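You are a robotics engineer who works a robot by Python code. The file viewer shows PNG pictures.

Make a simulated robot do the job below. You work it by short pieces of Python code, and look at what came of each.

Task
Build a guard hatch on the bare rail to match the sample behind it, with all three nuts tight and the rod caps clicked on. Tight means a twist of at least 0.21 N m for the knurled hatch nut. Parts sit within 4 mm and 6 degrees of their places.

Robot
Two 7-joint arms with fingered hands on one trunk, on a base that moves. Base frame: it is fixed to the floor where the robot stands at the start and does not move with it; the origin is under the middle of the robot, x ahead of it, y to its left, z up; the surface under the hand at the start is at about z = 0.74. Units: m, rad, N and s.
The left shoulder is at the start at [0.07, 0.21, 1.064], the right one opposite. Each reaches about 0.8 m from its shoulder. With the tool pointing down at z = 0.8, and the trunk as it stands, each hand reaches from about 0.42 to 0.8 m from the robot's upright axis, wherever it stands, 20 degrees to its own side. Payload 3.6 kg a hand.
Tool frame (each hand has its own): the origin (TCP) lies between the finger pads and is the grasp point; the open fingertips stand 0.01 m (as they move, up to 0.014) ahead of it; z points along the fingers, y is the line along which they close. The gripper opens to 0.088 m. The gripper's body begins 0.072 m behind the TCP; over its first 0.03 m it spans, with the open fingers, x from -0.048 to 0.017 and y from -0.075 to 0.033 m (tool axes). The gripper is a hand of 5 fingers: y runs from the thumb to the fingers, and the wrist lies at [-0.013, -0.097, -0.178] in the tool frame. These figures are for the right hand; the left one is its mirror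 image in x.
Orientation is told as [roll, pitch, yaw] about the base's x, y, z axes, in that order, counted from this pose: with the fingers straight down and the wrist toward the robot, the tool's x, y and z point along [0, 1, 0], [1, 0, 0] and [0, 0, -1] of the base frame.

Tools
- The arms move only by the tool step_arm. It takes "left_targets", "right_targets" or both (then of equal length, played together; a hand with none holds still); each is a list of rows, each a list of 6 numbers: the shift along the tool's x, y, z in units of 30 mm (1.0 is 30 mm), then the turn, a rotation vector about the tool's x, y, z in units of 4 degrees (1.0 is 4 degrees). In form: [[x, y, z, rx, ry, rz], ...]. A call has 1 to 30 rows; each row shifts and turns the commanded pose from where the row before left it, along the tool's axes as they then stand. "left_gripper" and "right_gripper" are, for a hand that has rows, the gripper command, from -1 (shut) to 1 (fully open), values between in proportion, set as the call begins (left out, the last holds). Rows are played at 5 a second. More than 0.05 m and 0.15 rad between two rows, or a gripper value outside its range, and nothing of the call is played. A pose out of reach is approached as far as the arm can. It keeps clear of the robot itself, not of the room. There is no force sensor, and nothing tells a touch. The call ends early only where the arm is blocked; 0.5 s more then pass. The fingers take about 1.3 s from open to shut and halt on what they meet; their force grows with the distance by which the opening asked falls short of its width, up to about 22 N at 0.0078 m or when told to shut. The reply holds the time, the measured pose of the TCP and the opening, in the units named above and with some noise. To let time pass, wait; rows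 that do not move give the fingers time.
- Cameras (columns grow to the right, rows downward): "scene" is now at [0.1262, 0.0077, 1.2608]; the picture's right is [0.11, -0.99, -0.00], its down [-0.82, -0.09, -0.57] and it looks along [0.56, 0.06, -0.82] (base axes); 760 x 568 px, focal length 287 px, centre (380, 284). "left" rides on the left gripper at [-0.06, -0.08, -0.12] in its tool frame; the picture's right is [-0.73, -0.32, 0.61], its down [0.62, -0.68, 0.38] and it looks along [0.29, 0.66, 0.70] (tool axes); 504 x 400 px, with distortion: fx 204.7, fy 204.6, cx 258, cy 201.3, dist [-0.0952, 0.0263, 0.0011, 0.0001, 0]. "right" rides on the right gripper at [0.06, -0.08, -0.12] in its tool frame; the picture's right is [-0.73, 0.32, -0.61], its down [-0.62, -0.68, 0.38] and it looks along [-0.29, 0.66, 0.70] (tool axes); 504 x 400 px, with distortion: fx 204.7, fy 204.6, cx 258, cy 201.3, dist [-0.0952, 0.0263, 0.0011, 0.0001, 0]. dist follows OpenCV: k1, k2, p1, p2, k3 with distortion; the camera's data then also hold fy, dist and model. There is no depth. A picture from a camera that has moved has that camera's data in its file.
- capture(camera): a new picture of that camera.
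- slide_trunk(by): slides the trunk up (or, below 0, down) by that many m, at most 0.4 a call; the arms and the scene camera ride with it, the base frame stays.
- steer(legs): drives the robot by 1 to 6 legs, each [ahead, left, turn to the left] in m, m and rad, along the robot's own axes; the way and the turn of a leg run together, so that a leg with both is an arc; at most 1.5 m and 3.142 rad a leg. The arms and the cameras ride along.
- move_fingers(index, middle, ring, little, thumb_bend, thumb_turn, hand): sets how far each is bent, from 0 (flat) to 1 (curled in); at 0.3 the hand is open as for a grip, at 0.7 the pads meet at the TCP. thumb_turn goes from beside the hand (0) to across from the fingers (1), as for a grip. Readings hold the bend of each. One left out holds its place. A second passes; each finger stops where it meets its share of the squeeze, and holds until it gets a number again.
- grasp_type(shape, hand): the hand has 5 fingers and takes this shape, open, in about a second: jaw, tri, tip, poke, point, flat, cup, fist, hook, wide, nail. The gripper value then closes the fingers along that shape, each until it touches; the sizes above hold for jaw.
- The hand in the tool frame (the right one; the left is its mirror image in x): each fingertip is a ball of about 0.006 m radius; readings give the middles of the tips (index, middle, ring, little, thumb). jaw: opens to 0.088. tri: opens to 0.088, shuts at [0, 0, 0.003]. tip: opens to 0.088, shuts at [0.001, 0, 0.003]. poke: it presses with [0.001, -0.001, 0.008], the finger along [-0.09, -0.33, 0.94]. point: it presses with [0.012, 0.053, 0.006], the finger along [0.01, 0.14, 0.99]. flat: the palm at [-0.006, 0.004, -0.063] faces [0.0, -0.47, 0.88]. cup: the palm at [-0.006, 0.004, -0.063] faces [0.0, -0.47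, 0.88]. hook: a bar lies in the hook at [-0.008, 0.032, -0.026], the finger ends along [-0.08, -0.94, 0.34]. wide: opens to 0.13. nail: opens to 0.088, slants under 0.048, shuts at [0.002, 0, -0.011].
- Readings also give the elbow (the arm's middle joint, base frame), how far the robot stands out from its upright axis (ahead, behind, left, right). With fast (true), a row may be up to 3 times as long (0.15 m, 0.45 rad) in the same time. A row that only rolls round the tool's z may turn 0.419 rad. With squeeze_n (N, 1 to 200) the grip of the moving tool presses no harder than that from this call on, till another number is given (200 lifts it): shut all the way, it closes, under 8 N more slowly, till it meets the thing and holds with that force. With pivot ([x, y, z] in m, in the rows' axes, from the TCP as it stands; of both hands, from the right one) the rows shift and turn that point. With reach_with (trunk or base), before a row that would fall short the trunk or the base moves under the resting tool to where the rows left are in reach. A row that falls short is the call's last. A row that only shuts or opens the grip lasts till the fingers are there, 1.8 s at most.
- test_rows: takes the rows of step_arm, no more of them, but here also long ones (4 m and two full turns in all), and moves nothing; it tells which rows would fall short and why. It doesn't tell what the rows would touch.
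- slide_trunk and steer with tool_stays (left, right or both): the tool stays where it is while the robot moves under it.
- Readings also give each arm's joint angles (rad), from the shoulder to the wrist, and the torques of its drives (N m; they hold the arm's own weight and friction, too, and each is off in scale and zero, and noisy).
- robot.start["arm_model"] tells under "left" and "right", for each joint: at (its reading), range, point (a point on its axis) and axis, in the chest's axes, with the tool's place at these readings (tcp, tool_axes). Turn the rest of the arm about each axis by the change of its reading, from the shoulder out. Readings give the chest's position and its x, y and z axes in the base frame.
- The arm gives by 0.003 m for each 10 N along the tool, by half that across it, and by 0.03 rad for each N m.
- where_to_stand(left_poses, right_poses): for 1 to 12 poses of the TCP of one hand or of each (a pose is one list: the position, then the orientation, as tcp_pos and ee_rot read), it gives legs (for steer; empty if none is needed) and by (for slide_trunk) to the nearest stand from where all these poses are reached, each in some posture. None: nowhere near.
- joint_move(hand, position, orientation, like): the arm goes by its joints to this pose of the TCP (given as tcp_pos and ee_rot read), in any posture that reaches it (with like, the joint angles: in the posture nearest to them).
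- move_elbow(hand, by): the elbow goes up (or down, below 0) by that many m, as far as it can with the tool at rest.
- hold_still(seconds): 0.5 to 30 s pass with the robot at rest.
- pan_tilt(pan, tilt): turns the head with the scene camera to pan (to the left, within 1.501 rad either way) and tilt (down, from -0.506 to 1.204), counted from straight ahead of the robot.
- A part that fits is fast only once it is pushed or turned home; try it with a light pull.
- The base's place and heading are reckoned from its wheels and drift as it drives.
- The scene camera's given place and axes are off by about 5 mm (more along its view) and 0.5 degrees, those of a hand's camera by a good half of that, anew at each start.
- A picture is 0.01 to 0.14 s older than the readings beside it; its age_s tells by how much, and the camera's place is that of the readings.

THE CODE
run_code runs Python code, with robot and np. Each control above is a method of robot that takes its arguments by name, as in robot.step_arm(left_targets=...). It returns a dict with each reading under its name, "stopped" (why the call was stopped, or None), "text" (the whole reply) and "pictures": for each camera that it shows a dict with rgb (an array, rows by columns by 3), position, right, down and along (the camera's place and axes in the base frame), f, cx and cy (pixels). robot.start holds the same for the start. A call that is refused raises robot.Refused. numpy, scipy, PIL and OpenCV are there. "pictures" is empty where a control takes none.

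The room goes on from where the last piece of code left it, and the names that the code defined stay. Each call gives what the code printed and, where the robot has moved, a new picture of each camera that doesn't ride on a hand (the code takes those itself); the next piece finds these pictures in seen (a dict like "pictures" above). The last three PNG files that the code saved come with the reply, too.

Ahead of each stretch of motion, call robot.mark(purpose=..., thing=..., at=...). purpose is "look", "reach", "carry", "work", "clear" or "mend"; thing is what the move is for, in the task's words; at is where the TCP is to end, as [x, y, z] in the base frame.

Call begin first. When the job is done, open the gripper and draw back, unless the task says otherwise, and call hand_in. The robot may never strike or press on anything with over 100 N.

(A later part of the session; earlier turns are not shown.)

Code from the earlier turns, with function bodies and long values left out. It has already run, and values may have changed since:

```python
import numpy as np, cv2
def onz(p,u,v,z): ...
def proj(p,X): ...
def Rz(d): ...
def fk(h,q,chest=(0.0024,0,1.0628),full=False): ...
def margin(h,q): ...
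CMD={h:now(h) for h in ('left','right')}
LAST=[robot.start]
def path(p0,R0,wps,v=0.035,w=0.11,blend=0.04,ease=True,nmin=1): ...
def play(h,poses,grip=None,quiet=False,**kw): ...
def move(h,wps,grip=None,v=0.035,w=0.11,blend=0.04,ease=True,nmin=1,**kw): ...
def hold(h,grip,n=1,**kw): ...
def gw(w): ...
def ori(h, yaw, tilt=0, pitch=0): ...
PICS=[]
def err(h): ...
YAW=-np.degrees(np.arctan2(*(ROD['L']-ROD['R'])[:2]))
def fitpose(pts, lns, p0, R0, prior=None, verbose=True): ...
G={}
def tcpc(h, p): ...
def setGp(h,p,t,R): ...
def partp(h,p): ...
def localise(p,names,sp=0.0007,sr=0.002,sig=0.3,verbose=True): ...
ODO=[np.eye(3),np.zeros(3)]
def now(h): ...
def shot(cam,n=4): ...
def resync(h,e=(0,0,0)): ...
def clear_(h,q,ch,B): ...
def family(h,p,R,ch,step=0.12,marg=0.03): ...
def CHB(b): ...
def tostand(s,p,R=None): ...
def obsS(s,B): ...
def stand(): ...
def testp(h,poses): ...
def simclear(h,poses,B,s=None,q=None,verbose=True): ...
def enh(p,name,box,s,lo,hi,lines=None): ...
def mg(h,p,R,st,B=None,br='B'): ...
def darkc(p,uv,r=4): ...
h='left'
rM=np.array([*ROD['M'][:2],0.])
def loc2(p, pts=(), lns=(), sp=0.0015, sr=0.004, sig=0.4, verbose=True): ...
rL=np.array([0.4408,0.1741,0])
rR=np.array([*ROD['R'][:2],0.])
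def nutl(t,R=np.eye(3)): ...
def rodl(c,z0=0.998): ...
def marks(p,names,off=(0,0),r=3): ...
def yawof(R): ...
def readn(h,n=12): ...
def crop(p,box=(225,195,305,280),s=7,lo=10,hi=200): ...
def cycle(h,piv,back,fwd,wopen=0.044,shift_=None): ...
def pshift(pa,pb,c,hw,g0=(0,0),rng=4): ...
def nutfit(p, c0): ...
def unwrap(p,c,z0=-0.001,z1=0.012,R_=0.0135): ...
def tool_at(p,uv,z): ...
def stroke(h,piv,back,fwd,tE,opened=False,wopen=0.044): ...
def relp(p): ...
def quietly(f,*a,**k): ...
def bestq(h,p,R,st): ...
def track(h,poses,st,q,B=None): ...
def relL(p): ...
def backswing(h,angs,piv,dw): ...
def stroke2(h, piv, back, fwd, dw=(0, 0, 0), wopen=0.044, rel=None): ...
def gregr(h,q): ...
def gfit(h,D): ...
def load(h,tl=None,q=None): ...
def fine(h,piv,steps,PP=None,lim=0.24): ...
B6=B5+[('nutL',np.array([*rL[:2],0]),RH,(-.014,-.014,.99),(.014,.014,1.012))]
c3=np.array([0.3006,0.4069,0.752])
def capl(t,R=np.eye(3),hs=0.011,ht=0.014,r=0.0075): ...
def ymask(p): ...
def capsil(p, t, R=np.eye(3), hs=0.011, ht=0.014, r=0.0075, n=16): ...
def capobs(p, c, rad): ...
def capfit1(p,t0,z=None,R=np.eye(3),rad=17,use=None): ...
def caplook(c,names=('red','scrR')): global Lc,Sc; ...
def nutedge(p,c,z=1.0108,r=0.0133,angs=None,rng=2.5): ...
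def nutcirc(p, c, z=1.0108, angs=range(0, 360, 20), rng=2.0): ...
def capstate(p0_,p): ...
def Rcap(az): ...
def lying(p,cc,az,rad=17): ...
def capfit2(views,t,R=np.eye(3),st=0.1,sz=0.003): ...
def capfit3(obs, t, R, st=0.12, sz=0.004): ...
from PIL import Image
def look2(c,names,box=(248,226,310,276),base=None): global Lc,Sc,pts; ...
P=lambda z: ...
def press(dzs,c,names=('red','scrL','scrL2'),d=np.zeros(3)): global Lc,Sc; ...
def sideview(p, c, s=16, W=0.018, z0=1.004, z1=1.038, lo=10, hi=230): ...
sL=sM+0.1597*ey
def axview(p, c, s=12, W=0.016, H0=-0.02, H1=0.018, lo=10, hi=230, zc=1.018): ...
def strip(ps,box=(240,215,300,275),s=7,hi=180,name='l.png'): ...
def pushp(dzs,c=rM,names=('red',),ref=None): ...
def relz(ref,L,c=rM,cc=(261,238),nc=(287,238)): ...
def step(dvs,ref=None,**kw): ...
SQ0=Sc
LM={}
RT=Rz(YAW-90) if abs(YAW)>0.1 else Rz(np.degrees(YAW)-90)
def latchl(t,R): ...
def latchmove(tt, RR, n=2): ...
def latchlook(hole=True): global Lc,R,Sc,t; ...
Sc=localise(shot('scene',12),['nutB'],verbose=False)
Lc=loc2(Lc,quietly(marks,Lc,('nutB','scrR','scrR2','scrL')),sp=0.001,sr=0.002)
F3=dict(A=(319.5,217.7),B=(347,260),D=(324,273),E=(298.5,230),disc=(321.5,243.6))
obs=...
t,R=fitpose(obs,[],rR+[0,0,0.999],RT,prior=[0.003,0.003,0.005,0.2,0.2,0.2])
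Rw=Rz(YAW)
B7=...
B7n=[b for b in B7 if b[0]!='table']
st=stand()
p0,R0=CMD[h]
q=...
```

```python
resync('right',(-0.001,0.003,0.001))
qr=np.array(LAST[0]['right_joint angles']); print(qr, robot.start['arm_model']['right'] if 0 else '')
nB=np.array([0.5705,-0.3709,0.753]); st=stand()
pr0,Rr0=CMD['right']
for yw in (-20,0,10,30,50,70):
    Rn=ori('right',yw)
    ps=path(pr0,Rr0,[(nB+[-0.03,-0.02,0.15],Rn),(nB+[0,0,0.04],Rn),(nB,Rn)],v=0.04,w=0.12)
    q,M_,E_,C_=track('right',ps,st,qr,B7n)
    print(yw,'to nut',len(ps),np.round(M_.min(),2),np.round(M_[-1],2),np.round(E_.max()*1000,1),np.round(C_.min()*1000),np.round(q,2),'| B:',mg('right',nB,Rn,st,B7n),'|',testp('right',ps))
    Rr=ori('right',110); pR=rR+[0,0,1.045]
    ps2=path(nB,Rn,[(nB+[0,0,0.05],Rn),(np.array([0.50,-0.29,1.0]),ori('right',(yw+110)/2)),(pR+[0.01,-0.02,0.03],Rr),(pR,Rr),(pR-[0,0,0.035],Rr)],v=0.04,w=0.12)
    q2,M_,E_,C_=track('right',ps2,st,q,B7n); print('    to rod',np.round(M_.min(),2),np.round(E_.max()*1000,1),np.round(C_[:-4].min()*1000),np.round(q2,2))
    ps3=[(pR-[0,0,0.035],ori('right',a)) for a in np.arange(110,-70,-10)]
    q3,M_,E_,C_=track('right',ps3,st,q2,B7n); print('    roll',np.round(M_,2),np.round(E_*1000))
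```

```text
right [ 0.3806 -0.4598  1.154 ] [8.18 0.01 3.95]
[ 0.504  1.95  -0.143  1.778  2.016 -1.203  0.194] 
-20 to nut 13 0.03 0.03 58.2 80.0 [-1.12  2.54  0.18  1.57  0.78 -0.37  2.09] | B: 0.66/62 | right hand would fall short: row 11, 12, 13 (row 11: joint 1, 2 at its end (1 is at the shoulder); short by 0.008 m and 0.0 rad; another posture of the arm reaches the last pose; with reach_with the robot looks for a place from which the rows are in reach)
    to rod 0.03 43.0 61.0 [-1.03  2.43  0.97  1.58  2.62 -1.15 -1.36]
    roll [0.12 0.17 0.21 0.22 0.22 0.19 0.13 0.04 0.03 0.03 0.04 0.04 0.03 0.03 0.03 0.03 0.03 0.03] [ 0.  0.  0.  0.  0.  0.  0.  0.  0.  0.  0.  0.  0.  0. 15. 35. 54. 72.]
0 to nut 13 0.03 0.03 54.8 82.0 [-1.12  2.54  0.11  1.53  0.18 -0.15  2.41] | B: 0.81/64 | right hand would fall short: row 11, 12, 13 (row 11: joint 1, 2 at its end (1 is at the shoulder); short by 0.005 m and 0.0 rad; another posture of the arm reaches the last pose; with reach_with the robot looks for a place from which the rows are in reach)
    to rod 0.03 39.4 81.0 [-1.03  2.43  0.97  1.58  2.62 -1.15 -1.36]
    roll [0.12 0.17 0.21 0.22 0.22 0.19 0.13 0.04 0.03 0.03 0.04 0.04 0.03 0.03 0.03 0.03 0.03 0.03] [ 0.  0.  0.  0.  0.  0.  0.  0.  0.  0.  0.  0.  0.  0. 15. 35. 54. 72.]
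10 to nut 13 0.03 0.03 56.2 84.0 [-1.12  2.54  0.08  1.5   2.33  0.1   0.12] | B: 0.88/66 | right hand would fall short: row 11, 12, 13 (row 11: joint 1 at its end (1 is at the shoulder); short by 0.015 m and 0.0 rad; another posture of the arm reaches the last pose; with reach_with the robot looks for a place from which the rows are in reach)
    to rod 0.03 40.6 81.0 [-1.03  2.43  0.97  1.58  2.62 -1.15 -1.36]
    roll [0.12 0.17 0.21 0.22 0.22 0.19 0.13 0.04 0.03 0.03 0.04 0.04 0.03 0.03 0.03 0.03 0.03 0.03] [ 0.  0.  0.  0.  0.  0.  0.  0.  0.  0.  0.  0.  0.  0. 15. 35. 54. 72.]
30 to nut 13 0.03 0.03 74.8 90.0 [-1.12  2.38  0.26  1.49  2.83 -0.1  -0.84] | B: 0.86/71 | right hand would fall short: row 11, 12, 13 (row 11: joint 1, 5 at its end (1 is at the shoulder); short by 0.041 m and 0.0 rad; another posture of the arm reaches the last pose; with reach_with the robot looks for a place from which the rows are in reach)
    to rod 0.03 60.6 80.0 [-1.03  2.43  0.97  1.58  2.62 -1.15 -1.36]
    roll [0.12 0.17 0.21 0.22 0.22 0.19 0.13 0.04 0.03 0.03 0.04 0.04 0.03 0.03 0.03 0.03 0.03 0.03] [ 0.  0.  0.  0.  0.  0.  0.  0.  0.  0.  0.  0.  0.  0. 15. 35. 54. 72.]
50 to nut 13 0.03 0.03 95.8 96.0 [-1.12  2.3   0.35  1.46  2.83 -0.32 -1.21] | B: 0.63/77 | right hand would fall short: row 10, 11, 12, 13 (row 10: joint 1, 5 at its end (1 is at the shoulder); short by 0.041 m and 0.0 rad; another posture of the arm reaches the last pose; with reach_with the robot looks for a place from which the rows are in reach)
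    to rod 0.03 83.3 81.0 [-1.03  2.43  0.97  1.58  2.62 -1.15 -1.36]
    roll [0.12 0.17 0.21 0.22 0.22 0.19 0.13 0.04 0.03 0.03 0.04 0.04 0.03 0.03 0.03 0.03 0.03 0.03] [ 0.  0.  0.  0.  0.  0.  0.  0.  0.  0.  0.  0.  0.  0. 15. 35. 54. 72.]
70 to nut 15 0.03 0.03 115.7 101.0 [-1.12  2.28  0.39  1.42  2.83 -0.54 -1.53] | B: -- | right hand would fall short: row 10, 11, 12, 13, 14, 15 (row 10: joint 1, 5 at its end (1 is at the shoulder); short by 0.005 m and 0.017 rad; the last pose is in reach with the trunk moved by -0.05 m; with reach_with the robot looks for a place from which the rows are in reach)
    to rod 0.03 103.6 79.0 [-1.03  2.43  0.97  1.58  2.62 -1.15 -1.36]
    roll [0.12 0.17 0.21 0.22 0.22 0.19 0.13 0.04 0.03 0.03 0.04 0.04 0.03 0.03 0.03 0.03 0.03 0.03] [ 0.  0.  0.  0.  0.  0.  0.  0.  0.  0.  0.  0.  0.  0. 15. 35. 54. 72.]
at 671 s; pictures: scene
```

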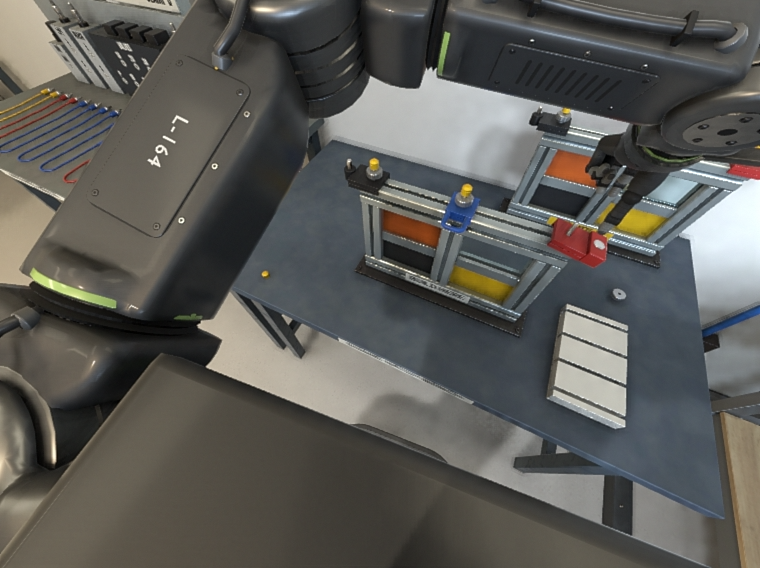

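```python
ch=CHB((0,0,st[3])); Bs=obsS(st,B7)
def fromstand(s,p): return Rz(s[2])@p+np.array([s[0],s[1],0])
for pt_,yw in (((0.45,-0.43,1.05),10),((0.50,-0.41,0.98),10),((0.53,-0.39,0.92),10),((0.55,-0.38,0.86),10)):
    a,b=tostand(st,np.array(pt_),ori('right',yw)); F=family('right',a,b,ch)
    F=[q for q in F if q[1]<=1.57 and margin('right',q)>0.25]
    F.sort(key=lambda q:np.abs(q-qr).max())
    for q in F[:1]+[max(F,key=lambda q:margin('right',q))]:
        qs=[qr+(q-qr)*s for s in np.linspace(0,1,11)]
        P_=np.array([fromstand(st,fk('right',x,ch)[0]) for x in qs])
        C_=[clear_('right',x,ch,Bs) for x in qs]
        ps=path(np.array(pt_),ori('right',yw),[(nB+[0,0,0.04],ori('right',yw)),(nB,ori('right',yw))]); q2,M_,E_,_=track('right',ps,st,q,B7n)
        print(pt_,np.round(q,2),round(margin('right',q),2),'clear',min(C_),'then',np.round(M_.min(),2),np.round(q2,2)); print(np.round(P_.T,2))
```

```text
(0.45, -0.43, 1.05) [ 2.52  1.45 -2.28  1.8   1.58 -1.15  0.24] 0.26 clear (0.23376835159789597, 'cam/latch') then 0.3 [ 1.37  0.93 -1.93  1.21  1.39 -0.42  0.38]
[[ 0.38  0.37  0.37  0.38  0.39  0.4   0.41  0.42  0.43  0.44  0.45]
 [-0.46 -0.48 -0.49 -0.49 -0.48 -0.47 -0.45 -0.44 -0.43 -0.43 -0.43]
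 [ 1.16  1.14  1.11  1.09  1.07  1.06  1.05  1.04  1.04  1.04  1.05]]
(0.45, -0.43, 1.05) [ 2.52  1.45 -2.28  1.8   1.58 -1.15  0.24] 0.26 clear (0.23376835159789597, 'cam/latch') then 0.3 [ 1.37  0.93 -1.93  1.21  1.39 -0.42  0.38]
[[ 0.38  0.37  0.37  0.38  0.39  0.4   0.41  0.42  0.43  0.44  0.45]
 [-0.46 -0.48 -0.49 -0.49 -0.48 -0.47 -0.45 -0.44 -0.43 -0.43 -0.43]
 [ 1.16  1.14  1.11  1.09  1.07  1.06  1.05  1.04  1.04  1.04  1.05]]
(0.5, -0.41, 0.98) [ 1.2   1.32 -1.03  1.7   1.34 -1.14  0.26] 0.27 clear (0.17066706874177529, 'cam/latch') then 0.31 [ 1.02  0.94 -1.33  1.21  1.18 -0.63  0.26]
[[ 0.38  0.38  0.39  0.4   0.41  0.42  0.44  0.45  0.47  0.48  0.5 ]
 [-0.46 -0.47 -0.48 -0.48 -0.48 -0.48 -0.47 -0.46 -0.44 -0.43 -0.41]
 [ 1.16  1.14  1.11  1.09  1.07  1.05  1.03  1.01  1.    0.99  0.98]]
(0.5, -0.41, 0.98) [ 1.99  1.33 -1.97  1.7   1.49 -0.95  0.3 ] 0.47 clear (0.1706648151813523, 'cam/latch') then 0.51 [ 1.35  0.93 -1.9   1.21  1.37 -0.43  0.37]
[[ 0.38  0.38  0.39  0.4   0.41  0.43  0.44  0.46  0.47  0.49  0.5 ]
 [-0.46 -0.48 -0.49 -0.49 -0.48 -0.47 -0.45 -0.44 -0.42 -0.41 -0.41]
 [ 1.16  1.13  1.1   1.07  1.05  1.03  1.01  0.99  0.98  0.98  0.98]]
(0.53, -0.39, 0.92) [ 1.02  1.18 -0.94  1.6   1.21 -1.07  0.27] 0.34 clear (0.1262421618768064, 'cam/latch') then 0.39 [ 0.92  0.92 -1.16  1.21  1.13 -0.69  0.21]
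[[ 0.38  0.39  0.4   0.41  0.43  0.44  0.46  0.48  0.5   0.51  0.53]
 [-0.46 -0.47 -0.48 -0.49 -0.49 -0.48 -0.47 -0.46 -0.44 -0.41 -0.39]
 [ 1.16  1.13  1.1   1.08  1.05  1.02  1.    0.97  0.95  0.93  0.92]]
(0.53, -0.39, 0.92) [ 1.76  1.22 -1.9   1.6   1.41 -0.8   0.36] 0.61 clear (0.12624015447550824, 'cam/latch') then 0.65 [ 1.33  0.93 -1.86  1.21  1.36 -0.45  0.37]
[[ 0.38  0.38  0.4   0.41  0.43  0.45  0.46  0.48  0.5   0.52  0.53]
 [-0.46 -0.48 -0.49 -0.49 -0.48 -0.47 -0.45 -0.43 -0.41 -0.4  -0.39]
 [ 1.16  1.12  1.09  1.06  1.02  0.99  0.97  0.95  0.93  0.92  0.92]]
(0.55, -0.38, 0.86) [ 0.97  1.08 -0.99  1.48  1.14 -0.95  0.27] 0.47 clear (0.10972857557203367, 'cam/latch') then 0.5 [ 0.9   0.91 -1.11  1.21  1.11 -0.71  0.2 ]
[[ 0.38  0.39  0.41  0.42  0.44  0.46  0.48  0.5   0.52  0.53  0.55]
 [-0.46 -0.48 -0.49 -0.49 -0.49 -0.49 -0.48 -0.46 -0.44 -0.41 -0.38]
 [ 1.16  1.13  1.1   1.06  1.03  0.99  0.96  0.93  0.9   0.88  0.86]]
(0.55, -0.38, 0.86) [ 1.55  1.13 -1.82  1.48  1.35 -0.69  0.39] 0.73 clear (0.1097271139266292, 'cam/latch') then 0.74 [ 1.3   0.94 -1.81  1.21  1.34 -0.47  0.36]
[[ 0.38  0.39  0.41  0.42  0.44  0.46  0.48  0.5   0.52  0.53  0.55]
 [-0.46 -0.48 -0.49 -0.49 -0.49 -0.47 -0.45 -0.43 -0.41 -0.39 -0.38]
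 [ 1.16  1.12  1.08  1.04  1.    0.97  0.93  0.91  0.89  0.87  0.86]]
at 671 s; pictures: none, as the robot has not moved
```

```python
robot.mark(purpose='reach',thing='third rod cap',at=[0.305,0.40,0.90])
p0,R0=CMD['left']; Rc=ori('left',-35); pw=np.array([0.307,0.403,0.90])
r=move('left',[(np.array([0.39,-0.08,1.10]),ori('left',-8)),(np.array([0.35,0.15,1.08]),ori('left',-25)),(np.array([0.31,0.35,0.97]),Rc),(pw,Rc)],v=0.045,w=0.12)
Lw=shot('left',24); Lw=loc2(Lw,marks(Lw,('scrL','scrL2','scrR')),sp=0.001,sr=0.002)
robot.mark(purpose='reach',thing='third knurled nut',at=[0.5705,-0.371,0.79])
pw_=np.array([0.54,-0.385,0.90]); po=ODO[0].T@(pw_-ODO[1]); yo=np.radians(10)-np.arctan2(ODO[0][1,0],ODO[0][0,0])
r=robot.joint_move(hand='right',position=[float(x) for x in po],orientation=[0,0,float(yo)],like=[1.65,1.18,-1.85,1.55,1.38,-0.75,0.37]); LAST[0]=r
print(r['time_s'],r['stopped'],r['right_joint angles'],r['chest position']); print(now('right'))
ims=[sideview(Lw,c,s=11,W=0.022,z0=0.985,z1=1.045,lo=0,hi=255) for c in (rL,rM)]+[sideview(PICS[148],sL,s=11,W=0.022,z0=0.985,z1=1.045,lo=0,hi=255)]
Image.fromarray(np.concatenate(ims,1)).save('m.png'); print(Lw['position'])
Image.fromarray(Lw['rgb'].astype(np.uint8)).resize((1008,800)).save('f.png')
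```

```text
left t=675.8 stop: None p [0.3018 0.4049 0.901 ] err mm [-5.2  1.9  1. ] rot err deg [0.04 0.09 0.34] w 0.0671 bend [0.4, 0.4, 0.95, 0.96, 0.39, 0.99]
    q [2.011, 1.778, -2.084, 1.95, 1.801, -0.969, -0.592] tau [3.83, -4.78, 6.47, 0.04, 0.21, 0.35, 0.12] elbow [-0.0672, 0.4825, 1.0929] chest z 1.1248
scrL [316.1 136. ] [1.3 1.7]
scrL2 [286.7 135.3] [1.7 1.3]
loc2 left [ 0.9 -0.5  1.9] [-0.09 -0.15  0.02] res [ 0.  -0.3 -0.5 -0. ]
678.3 None [1.566, 1.199, -1.716, 1.569, 1.347, -0.806, 0.368] [-0.0624, -0.0367, 1.1272]
(array([ 0.5412, -0.3848,  0.9027]), array([[-0.1738,  0.9848, -0.0013],
       [ 0.9848,  0.1738, -0.0021],
       [-0.0018, -0.0017, -1.    ]]))
[0.2053 0.3982 1.02  ]
at 678 s; pictures: scene, m.png, f.png
```

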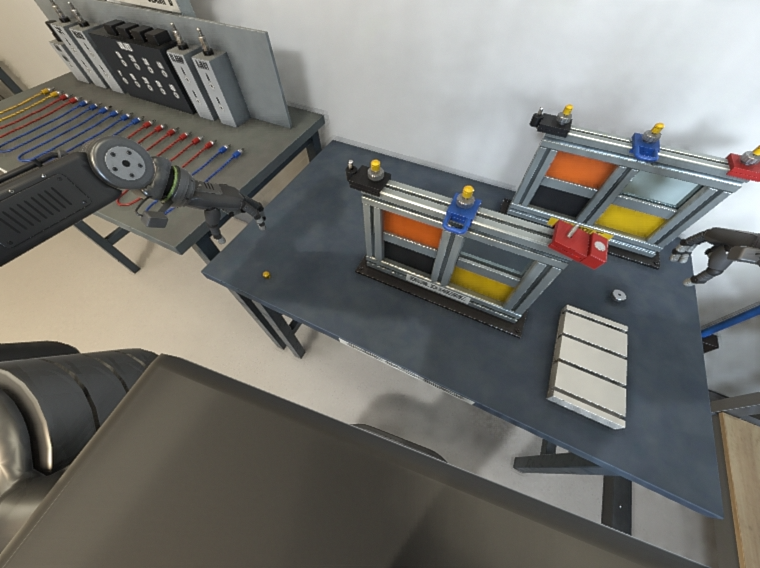

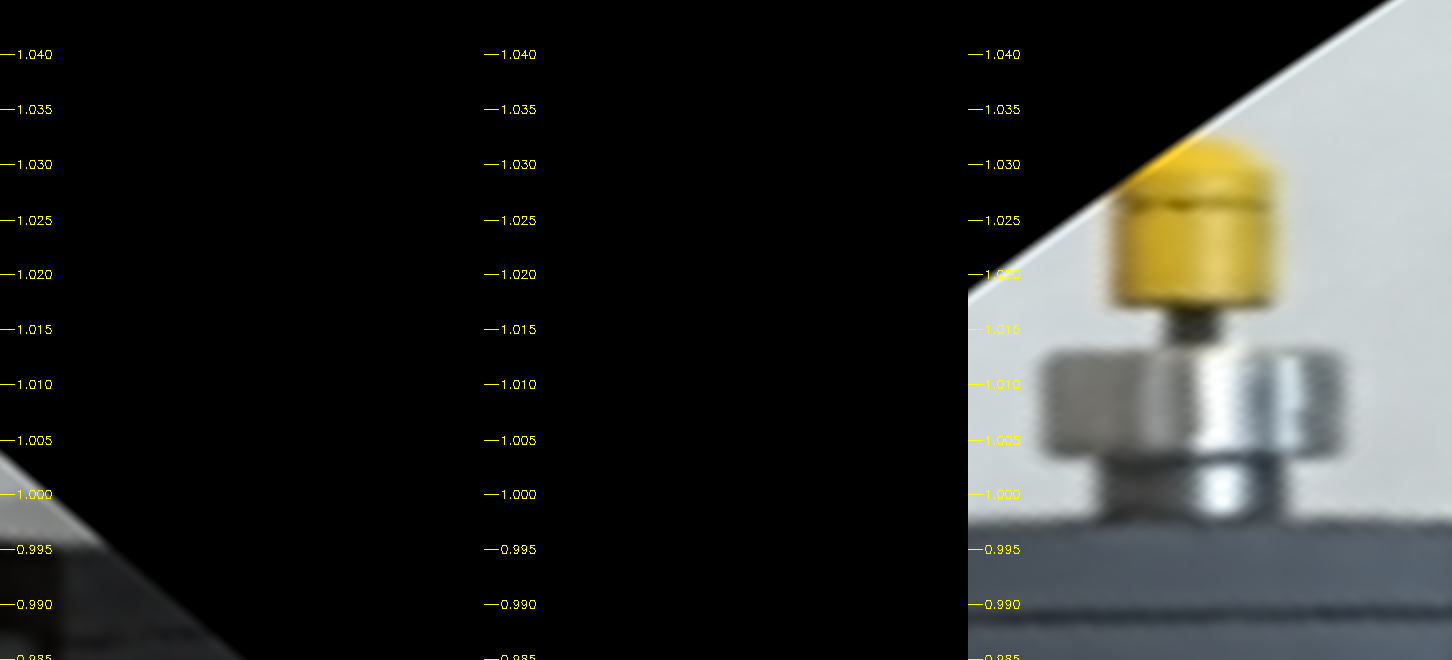

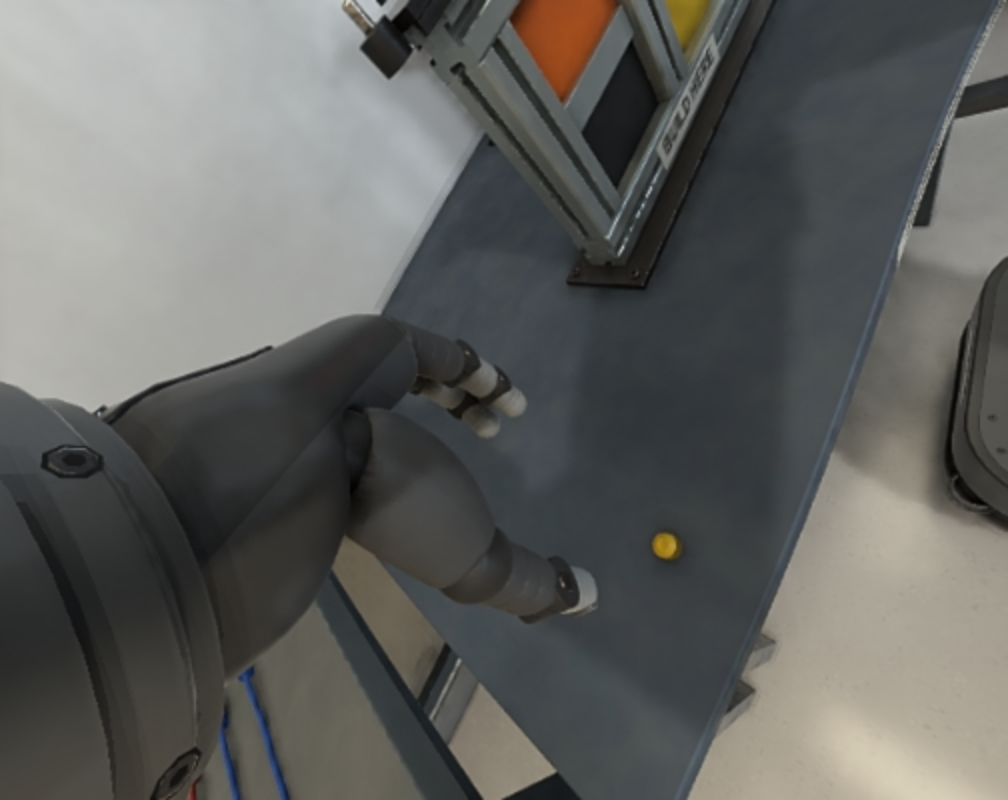

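```python
h='right'; CMD[h]=(pw_.copy(),ori(h,10)); print(err(h)[0])
Lc=shot(h,10); pts=marks(Lc,('nutB','scrR','scrR2')); Lc=loc2(Lc,pts,sp=0.001,sr=0.002); print(tcpc(h,Lc)[0])
qr=np.array(LAST[0]['right_joint angles']); st=stand(); print(st)
for yw in (10,30,45):
    Rn=ori(h,yw); ps=path(*CMD[h],[(nB+[0,0,0.05],Rn),(nB,Rn)],v=0.04,w=0.12)
    q,M_,E_,C_=track(h,ps,st,qr,B7n); print(yw,np.round(M_.min(),2),np.round(C_.min()*1000),np.round(q,2),testp(h,ps))
    Rr=ori(h,110); pR=rR+[0,0,1.045]
    ps2=path(nB,Rn,[(nB+[0,0,0.05],Rn),(np.array([0.51,-0.31,0.98]),ori(h,(yw+110)/2)),(np.array([0.455,-0.21,1.075]),ori(h,100)),(pR+[0,0,0.025],Rr),(pR,Rr),(pR-[0,0,0.035],Rr)],v=0.04,w=0.12)
    q2,M_,E_,C_=track(h,ps2,st,q,B7n); print('    to rod',len(ps2),np.round(M_.min(),2),np.round(E_.max()*1000,1),np.round(C_*1000),np.round(q2,2))
    q3,M_,E_,C_=track(h,[(pR-[0,0,0.035],ori(h,a)) for a in np.arange(110,150,10)],st,q2,B7n); print('    up',np.round(M_,2),np.round(E_*1000),np.round(C_*1000))
    q3,M_,E_,C_=track(h,[(pR-[0,0,0.035],ori(h,a)) for a in np.arange(110,-80,-10)],st,q2,B7n); print('    roll',np.round(M_,2),np.round(E_*1000),np.round(C_*1000))
```

```text
[0.0012 0.0002 0.0027]
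nutB [190.7 244.5] [-0.3 -0.1]
loc2 right [ 0.1 -0.2  0.1] [-0.01 -0.01 -0.01] res [0.1 0. ]
[ 0.5413 -0.3851  0.9028]
(np.float64(-0.06998950075441139), np.float64(-0.039968542643692206), np.float64(3.906354826172538), 0.06370000000000009)
10 0.65 66.0 [ 1.27  0.94 -1.76  1.2   1.32 -0.48  0.35] every row is in reach
    to rod 19 0.03 0.2 [ 82. 109. 106. 109. 113. 121. 126. 116. 108.  99.  92.  90.  93. 101. 103.  91.  72.  41.  27.] [ 1.97  0.77 -1.97  1.58  2.47 -1.21 -1.26]
    up [0.2  0.07 0.03 0.03] [ 0.  0.  0. 11.] [27. 27. 27. 23.]
    roll [0.2  0.32 0.43 0.52 0.48 0.43 0.4  0.4  0.39 0.36 0.33 0.23 0.16 0.13 0.13 0.12 0.11 0.08 0.05] [0. 0. 0. 0. 0. 0. 0. 0. 0. 0. 0. 0. 0. 0. 0. 0. 0. 0. 0.] [27. 27. 27. 27. 27. 27. 27. 27. 27. 27. 27. 27. 27. 27. 27. 27. 27. 27. 27.]
30 0.66 71.0 [ 1.19  0.9  -1.61  1.02  1.91 -0.57 -0.57] every row is in reach
    to rod 16 0.03 0.0 [ 86. 113. 124. 134. 139. 124. 112. 101.  91.  90.  98. 103.  91.  73.  41.  27.] [ 1.97  0.77 -1.97  1.58  2.47 -1.21 -1.26]
    up [0.2  0.07 0.03 0.03] [ 0.  0.  0. 11.] [27. 27. 27. 23.]
    roll [0.2  0.32 0.43 0.52 0.48 0.43 0.4  0.4  0.39 0.36 0.33 0.23 0.16 0.13 0.13 0.12 0.11 0.08 0.05] [0. 0. 0. 0. 0. 0. 0. 0. 0. 0. 0. 0. 0. 0. 0. 0. 0. 0. 0.] [27. 27. 27. 27. 27. 27. 27. 27. 27. 27. 27. 27. 27. 27. 27. 27. 27. 27. 27.]
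45 0.6 76.0 [ 1.15  0.83 -1.49  0.82  2.12 -0.79 -1.06] every row is in reach
    to rod 15 0.03 0.1 [ 89. 113. 123. 135. 132. 116. 103.  92.  89.  98. 102.  90.  71.  40.  27.] [ 1.97  0.77 -1.97  1.58  2.47 -1.21 -1.26]
    up [0.2  0.07 0.03 0.03] [ 0.  0.  0. 11.] [27. 27. 27. 23.]
    roll [0.2  0.32 0.43 0.52 0.48 0.43 0.4  0.4  0.39 0.36 0.33 0.23 0.16 0.13 0.13 0.12 0.11 0.08 0.05] [0. 0. 0. 0. 0. 0. 0. 0. 0. 0. 0. 0. 0. 0. 0. 0. 0. 0. 0.] [27. 27. 27. 27. 27. 27. 27. 27. 27. 27. 27. 27. 27. 27. 27. 27. 27. 27. 27.]
at 678 s; pictures: scene
```

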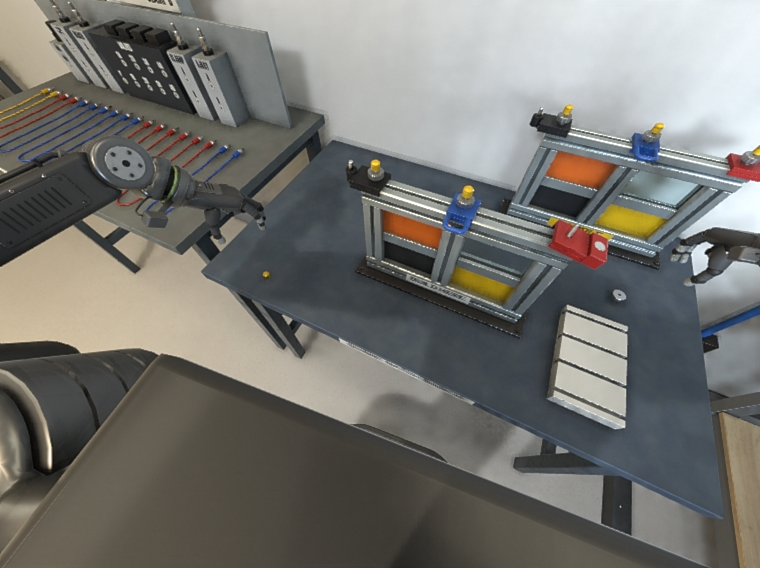

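```python
for tz in (0.064,0.12,0.17,0.22):
    s2=(st[0],st[1],st[2],tz); pR=rR+[0,0,1.011]
    q2=bestq(h,pR,ori(h,60),s2)
    _,M1,E1,_=track(h,[(pR,ori(h,a)) for a in np.arange(70,150,10)],s2,q2); _,M2,E2,_=track(h,[(pR,ori(h,a)) for a in np.arange(50,-90,-10)],s2,q2)
    print(tz,'70..140',np.round(M1,2),' 50..-80',np.round(M2,2))
    for nm,c,z in (('c3',c3,0.751),('R',rR,1.035),('M',rM,1.035),('L',rL,1.035)):
        print('     left',nm,[mg('left',np.array([c[0],c[1],z]),ori('left',yw),s2) for yw in (-120,-90,-60,-30,0,30)])
```

```text
0.064 70..140 [0.51 0.43 0.34 0.23 0.13 0.03 0.03 0.03]  50..-80 [0.49 0.43 0.39 0.37 0.29 0.2  0.15 0.13 0.12 0.12 0.11 0.08 0.05 0.03]
     left c3 ['0.12', '0.33', '0.66', '0.75', '0.56', '0.45']
     left R ['0.14', '0.48', '0.56', '0.47', '0.28', '0.06']
     left M ['0.13', '0.48', '0.61', '0.57', '0.40', '0.25']
     left L ['--', '0.26', '0.49', '0.50', '0.37', '0.20']
0.12 70..140 [0.5  0.44 0.36 0.26 0.16 0.07 0.03 0.03]  50..-80 [0.47 0.41 0.37 0.3  0.2  0.11 0.05 0.03 0.03 0.03 0.04 0.06 0.08 0.04]
     left c3 ['0.16', '0.39', '0.72', '0.89', '0.70', '0.60']
     left R ['0.24', '0.51', '0.56', '0.46', '0.27', '0.06']
     left M ['0.23', '0.53', '0.67', '0.56', '0.40', '0.25']
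     left L ['0.03', '0.35', '0.56', '0.56', '0.39', '0.21']
0.17 70..140 [0.53 0.47 0.38 0.29 0.19 0.1  0.03 0.03]  50..-80 [0.48 0.42 0.38 0.27 0.15 0.05 0.03 0.03 0.03 0.03 0.04 0.06 0.08 0.06]
     left c3 ['0.16', '0.39', '0.73', '1.05', '0.86', '0.67']
     left R ['0.28', '0.52', '0.57', '0.45', '0.27', '0.05']
     left M ['0.29', '0.57', '0.68', '0.54', '0.40', '0.25']
     left L ['0.09', '0.40', '0.61', '0.56', '0.43', '0.22']
0.22 70..140 [0.61 0.55 0.46 0.35 0.25 0.15 0.07 0.03]  50..-80 [0.52 0.46 0.42 0.3  0.17 0.05 0.03 0.03 0.03 0.03 0.04 0.05 0.08 0.06]
     left c3 ['--', '0.32', '0.71', '1.13', '1.05', '0.73']
     left R ['0.30', '0.51', '0.56', '0.46', '0.26', '0.04']
     left M ['0.32', '0.63', '0.73', '0.56', '0.38', '0.22']
     left L ['0.16', '0.45', '0.67', '0.58', '0.43', '0.24']
at 678 s; pictures: none, as the robot has not moved
```

```python
Rn=ori(h,30); pivR=np.array([-0.0011,-0.0016,0])
g=np.array([0.5705,-0.3709,0.753])-Rn@pivR; e=err(h)[0]*[1,1,0.5]
r=move(h,[(g-e+[0,0,0.06],Rn),(g-e+[0,0,0.022],Rn)],grip=gw(0.046),v=0.03)
Lc=shot(h,10); pts=marks(Lc,('nutB',)); pt,Rt=tcpc(h,Lc)
X=onz(Lc,*pts[0][1],0.7562); print(X,np.round(Rt.T@(X-pt)*1000,1),LAST[0]['right_fingertips'])
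q=proj(Lc,X)[0]; enh(Lc,'l.png',(q[0]-45,q[1]-50,q[0]+55,q[1]+45),9,10,220,lines=nutl(X))
```

```text
right t=680.1 stop: None p [ 0.5713 -0.3694  0.7742] err mm [ 1.1 -0.   0.6] rot err deg [-0.02 -0.13  0.13] w 0.0453 bend [0.49, 0.49, 0.95, 0.96, 0.48, 1.0]
    q [1.267, 0.96, -1.662, 1.121, 1.866, -0.583, -0.489] tau [17.48, 2.48, 8.09, -0.12, 0.07, 0.74, 0.07] elbow [0.2329, -0.4564, 1.0604] chest z 1.1224
nutB [237.9 247.4] [-1.5  0.4]
[ 0.5694 -0.3706  0.7562] [-0.1 -2.3 18. ] [[0.0083, 0.028, 0.0033], [-0.0069, 0.029, 0.0044], [-0.0216, -0.0063, -0.0476], [-0.0308, -0.0077, -0.0521], [-0.0001, -0.0296, 0.0027]]
at 680 s; pictures: scene, l.png
```

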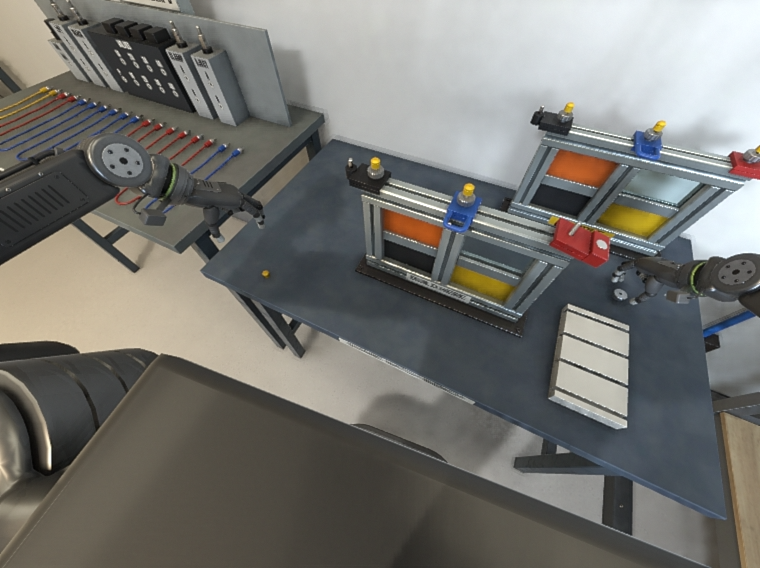

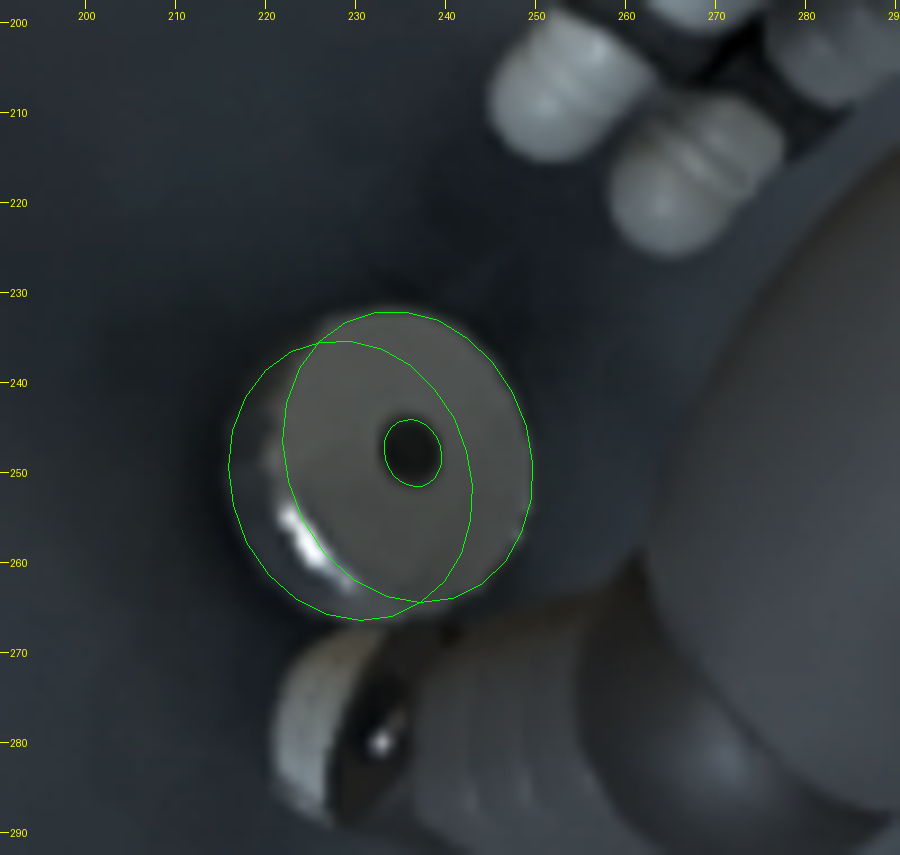

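```python
DR=[np.r_[LAST[0]['right_joint angles'],LAST[0]['right_joint torques']]]
p0,R0=CMD[h]; d=Rt@np.array([0,-0.0007,0])+[0,0,0.7535-pt[2]]
r=move(h,[(p0+d,R0)],v=0.010)
r=hold(h,-1,n=1,squeeze_n=10); print(LAST[0]['right_fingertips'])
Lc=shot(h,10); pt,Rt=tcpc(h,Lc); hl=darkc(Lc,proj(Lc,X)[0],6); X=onz(Lc,*hl,0.7562); print(X,hl,np.round(Rt.T@(X-pt)*1000,1))
setGp(h,Lc,X,np.eye(3)); Ln0=Lc
q=proj(Lc,X)[0]; enh(Lc,'l.png',(q[0]-45,q[1]-50,q[0]+55,q[1]+45),9,10,220,lines=nutl(X))
```

```text
right t=681.2 stop: None p [ 0.5705 -0.3686  0.7547] err mm [1.  1.1 1.8] rot err deg [-0.09 -0.22  0.  ] w 0.0453 bend [0.49, 0.49, 0.95, 0.96, 0.48, 1.0]
    q [1.215, 0.93, -1.639, 1.075, 1.887, -0.557, -0.532] tau [17.83, 3.2, 7.45, -0.01, 0.14, 0.75, 0.06] elbow [0.2331, -0.4502, 1.0482] chest z 1.1224
right t=682.8 stop: None p [ 0.5703 -0.3688  0.7545] err mm [0.8 1.  1.6] rot err deg [-0.12 -0.21  0.02] w 0.0198 bend [0.63, 0.61, 0.97, 0.98, 0.59, 1.0]
    q [1.215, 0.93, -1.639, 1.075, 1.887, -0.557, -0.531] tau [18.13, 4.42, 8.08, -0.38, 0.32, 0.59, 0.0] elbow [0.2331, -0.4502, 1.0482] chest z 1.1224
[[0.0076, 0.0136, 0.0027], [-0.0074, 0.0153, 0.0039], [-0.0217, -0.0062, -0.049], [-0.0305, -0.007, -0.0541], [-0.0003, -0.0184, 0.0029]]
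[ 0.5699 -0.3712  0.7562] (np.float64(252.84769847998237), np.float64(242.3263162512837)) [-1.9 -1.6 -1.7]
at 683 s; pictures: scene, l.png
```

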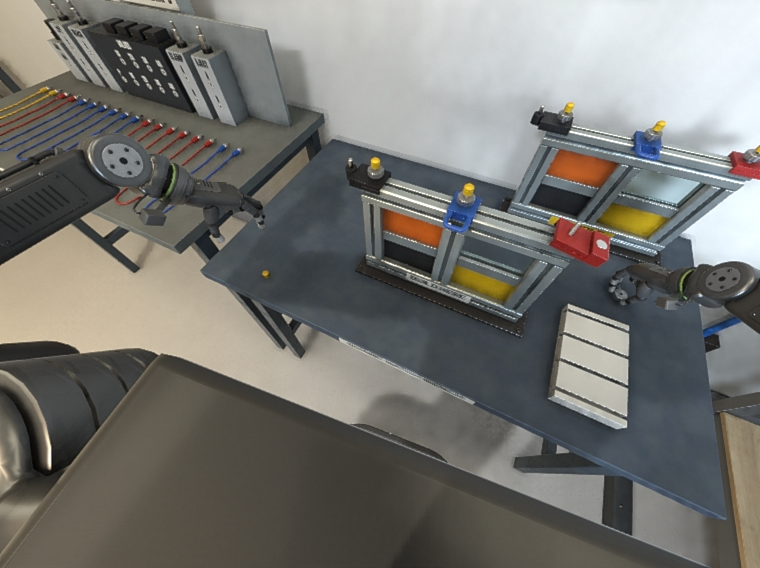

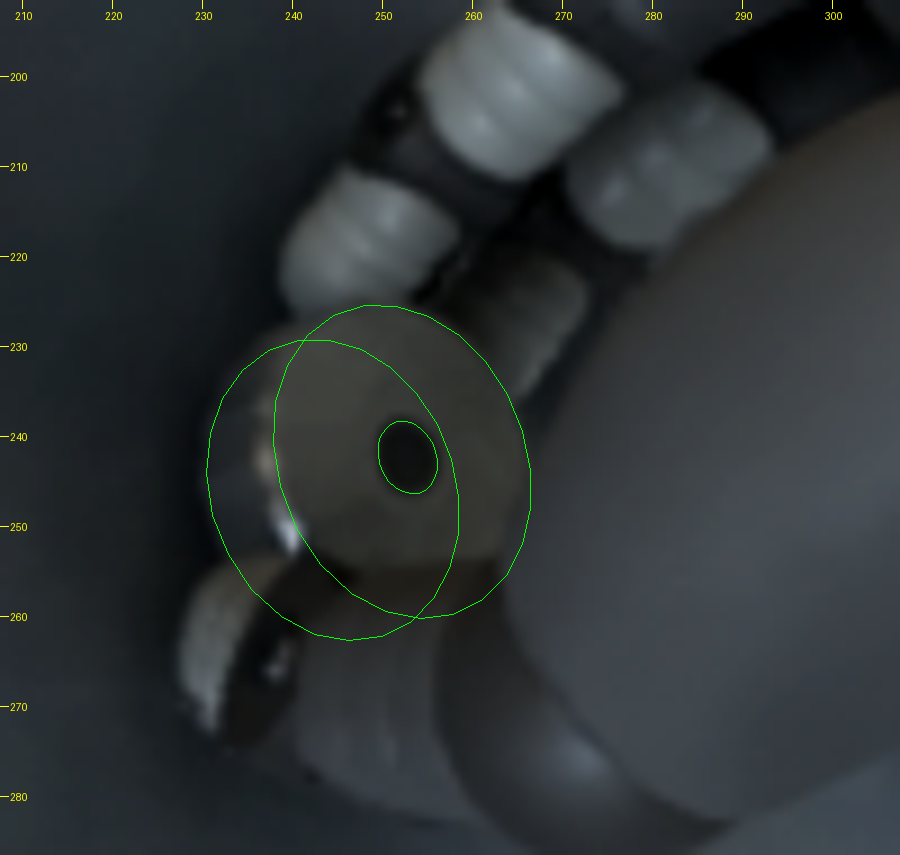

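```python
robot.mark(purpose='carry',thing='third knurled nut onto the right rod',at=[0.427,-0.145,1.045])
p0,R0=CMD[h]; Rr=ori(h,102); pR=rR+[0,0,1.047]-Rr@G[h][0]-np.array([0.0005,0.0015,0.001]); print(pR)
wp=[(p0+[0,0,0.05],R0),(np.array([0.515,-0.315,0.97]),ori(h,62)),(np.array([0.46,-0.22,1.07]),ori(h,88)),(pR+[0.002,-0.004,0.018],ori(h,100)),(pR,Rr)]
ps=path(p0,R0,wp,v=0.035,w=0.11,blend=0.03); print(len(ps),testp(h,ps)); q=simclear(h,ps,B7n)
```

```text
[ 0.4245 -0.1455  1.0443]
15 every row is in reach
[(0, 0.82, 84, 'palm/rack'), (0, 0.77, 109, 'palm/rack'), (0, 0.68, 124, 'palm/sample'), (0, 0.58, 133, 'palm/sample'), (0, 0.48, 139, 'cam/latch'), (0, 0.38, 126, 'palm/latch'), (0, 0.29, 113, 'palm/latch'), (0, 0.22, 100, 'palm/latch'), (0, 0.17, 91, 'palm/latch'), (0, 0.12, 92, 'palm/latch'), (0, 0.09, 101, 'palm/latch'), (0, 0.1, 99, 'palm/rodR'), (0, 0.14, 84, 'palm/rodR'), (0, 0.17, 73, 'palm/rodR'), (0, 0.2, 61, 'palm/rodR')] 
 q [ 2.    0.82 -1.87  1.62  2.41 -1.22 -1.05]
at 683 s; pictures: scene
```

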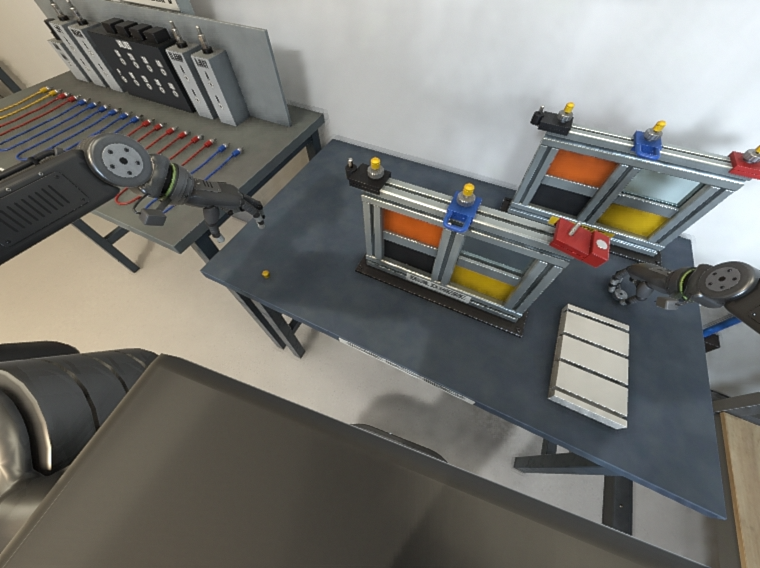

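```python
r=play(h,ps); print(LAST[0]['right_fingertips'])
DR.append(np.r_[LAST[0]['right_joint angles'],LAST[0]['right_joint torques']])
REFS=[(rM+[-0.04,0,0.99],(9,8)),(rL+[0,0.03,0.995],(10,7)),(np.array([0.392,-0.175,0.752]),(7,7)),(np.array([0.475,-0.25,0.767]),(7,7)),(np.array([0.27,-0.37,0.76]),(8,8)),(np.array([0.405,0.205,0.752]),(7,7))]
def sloc(p,ref=None,refs=None,verbose=True):
    ref=ref or SQ0; pts=[]
    for X,hw in (refs or REFS):
        a=proj(ref,X)[0]; b=proj(p,X)[0]
        d,q=pshift(ref,p,a,hw,g0=tuple(np.round(b-a)),rng=2)
        if verbose: print(np.round(a+d-b,1),q,end=' | ')
        if q<0.45: pts.append((X,a+d))
    return loc2(p,pts,sp=0.001,sr=0.002,sig=0.2,verbose=verbose)
Sc=sloc(shot('scene',12)); Lc=shot(h,12)
t,R=partp(h,Lc); print(np.round((t-rR)*1000,1))
Image.fromarray(Lc['rgb'].astype(np.uint8)).resize((1008,800)).save('f.png')
q=proj(Lc,t)[0]; enh(Lc,'l.png',(q[0]-55,q[1]-35,q[0]+30,q[1]+45),11,10,220,lines=nutl(t)+rodl(rR))
q=proj(Sc,t)[0]; enh(Sc,'s.png',(q[0]-35,q[1]-20,q[0]+25,q[1]+35),16,15,230,lines=nutl(t)+rodl(rR))
```

```text
right t=686.6 stop: None p [ 0.4244 -0.1425  1.0458] err mm [-0.1  3.   1.5] rot err deg [-0.19 -0.01  0.09] w 0.0182 bend [0.63, 0.61, 1.0, 1.0, 0.6, 1.0]
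    q [1.848, 0.845, -1.648, 1.642, 2.278, -1.297, -0.953] tau [17.85, -2.2, 9.44, -0.62, 0.58, 0.46, 0.09] elbow [0.2571, -0.4308, 1.1852] chest z 1.1257
[[0.0076, 0.0136, 0.0027], [-0.0073, 0.0155, 0.0044], [-0.0207, -0.0045, -0.0551], [-0.0313, -0.0052, -0.0592], [-0.0007, -0.0188, 0.0018]]
[-0.9 -0.3] 0.38 | [-0.   0.2] 0.28 | [1.7 0.6] 0.55 | [-0.  -0.1] 0.27 | [-0.1  0.1] 0.13 | [ 4.6 -2. ] 0.6 | loc2 scene [-0.2 -1.4  0.1] [ 0.08 -0.02  0.04] res [ 0.5  0.2 -0.2 -0.2 -0.1  0.   0.  -0.1]
part [ 0.4266 -0.1437  1.0475] [ 0.05  0.38 72.07]
[  -0.6    1.5 1047.5]
at 687 s; pictures: scene, f.png, l.png, s.png
```

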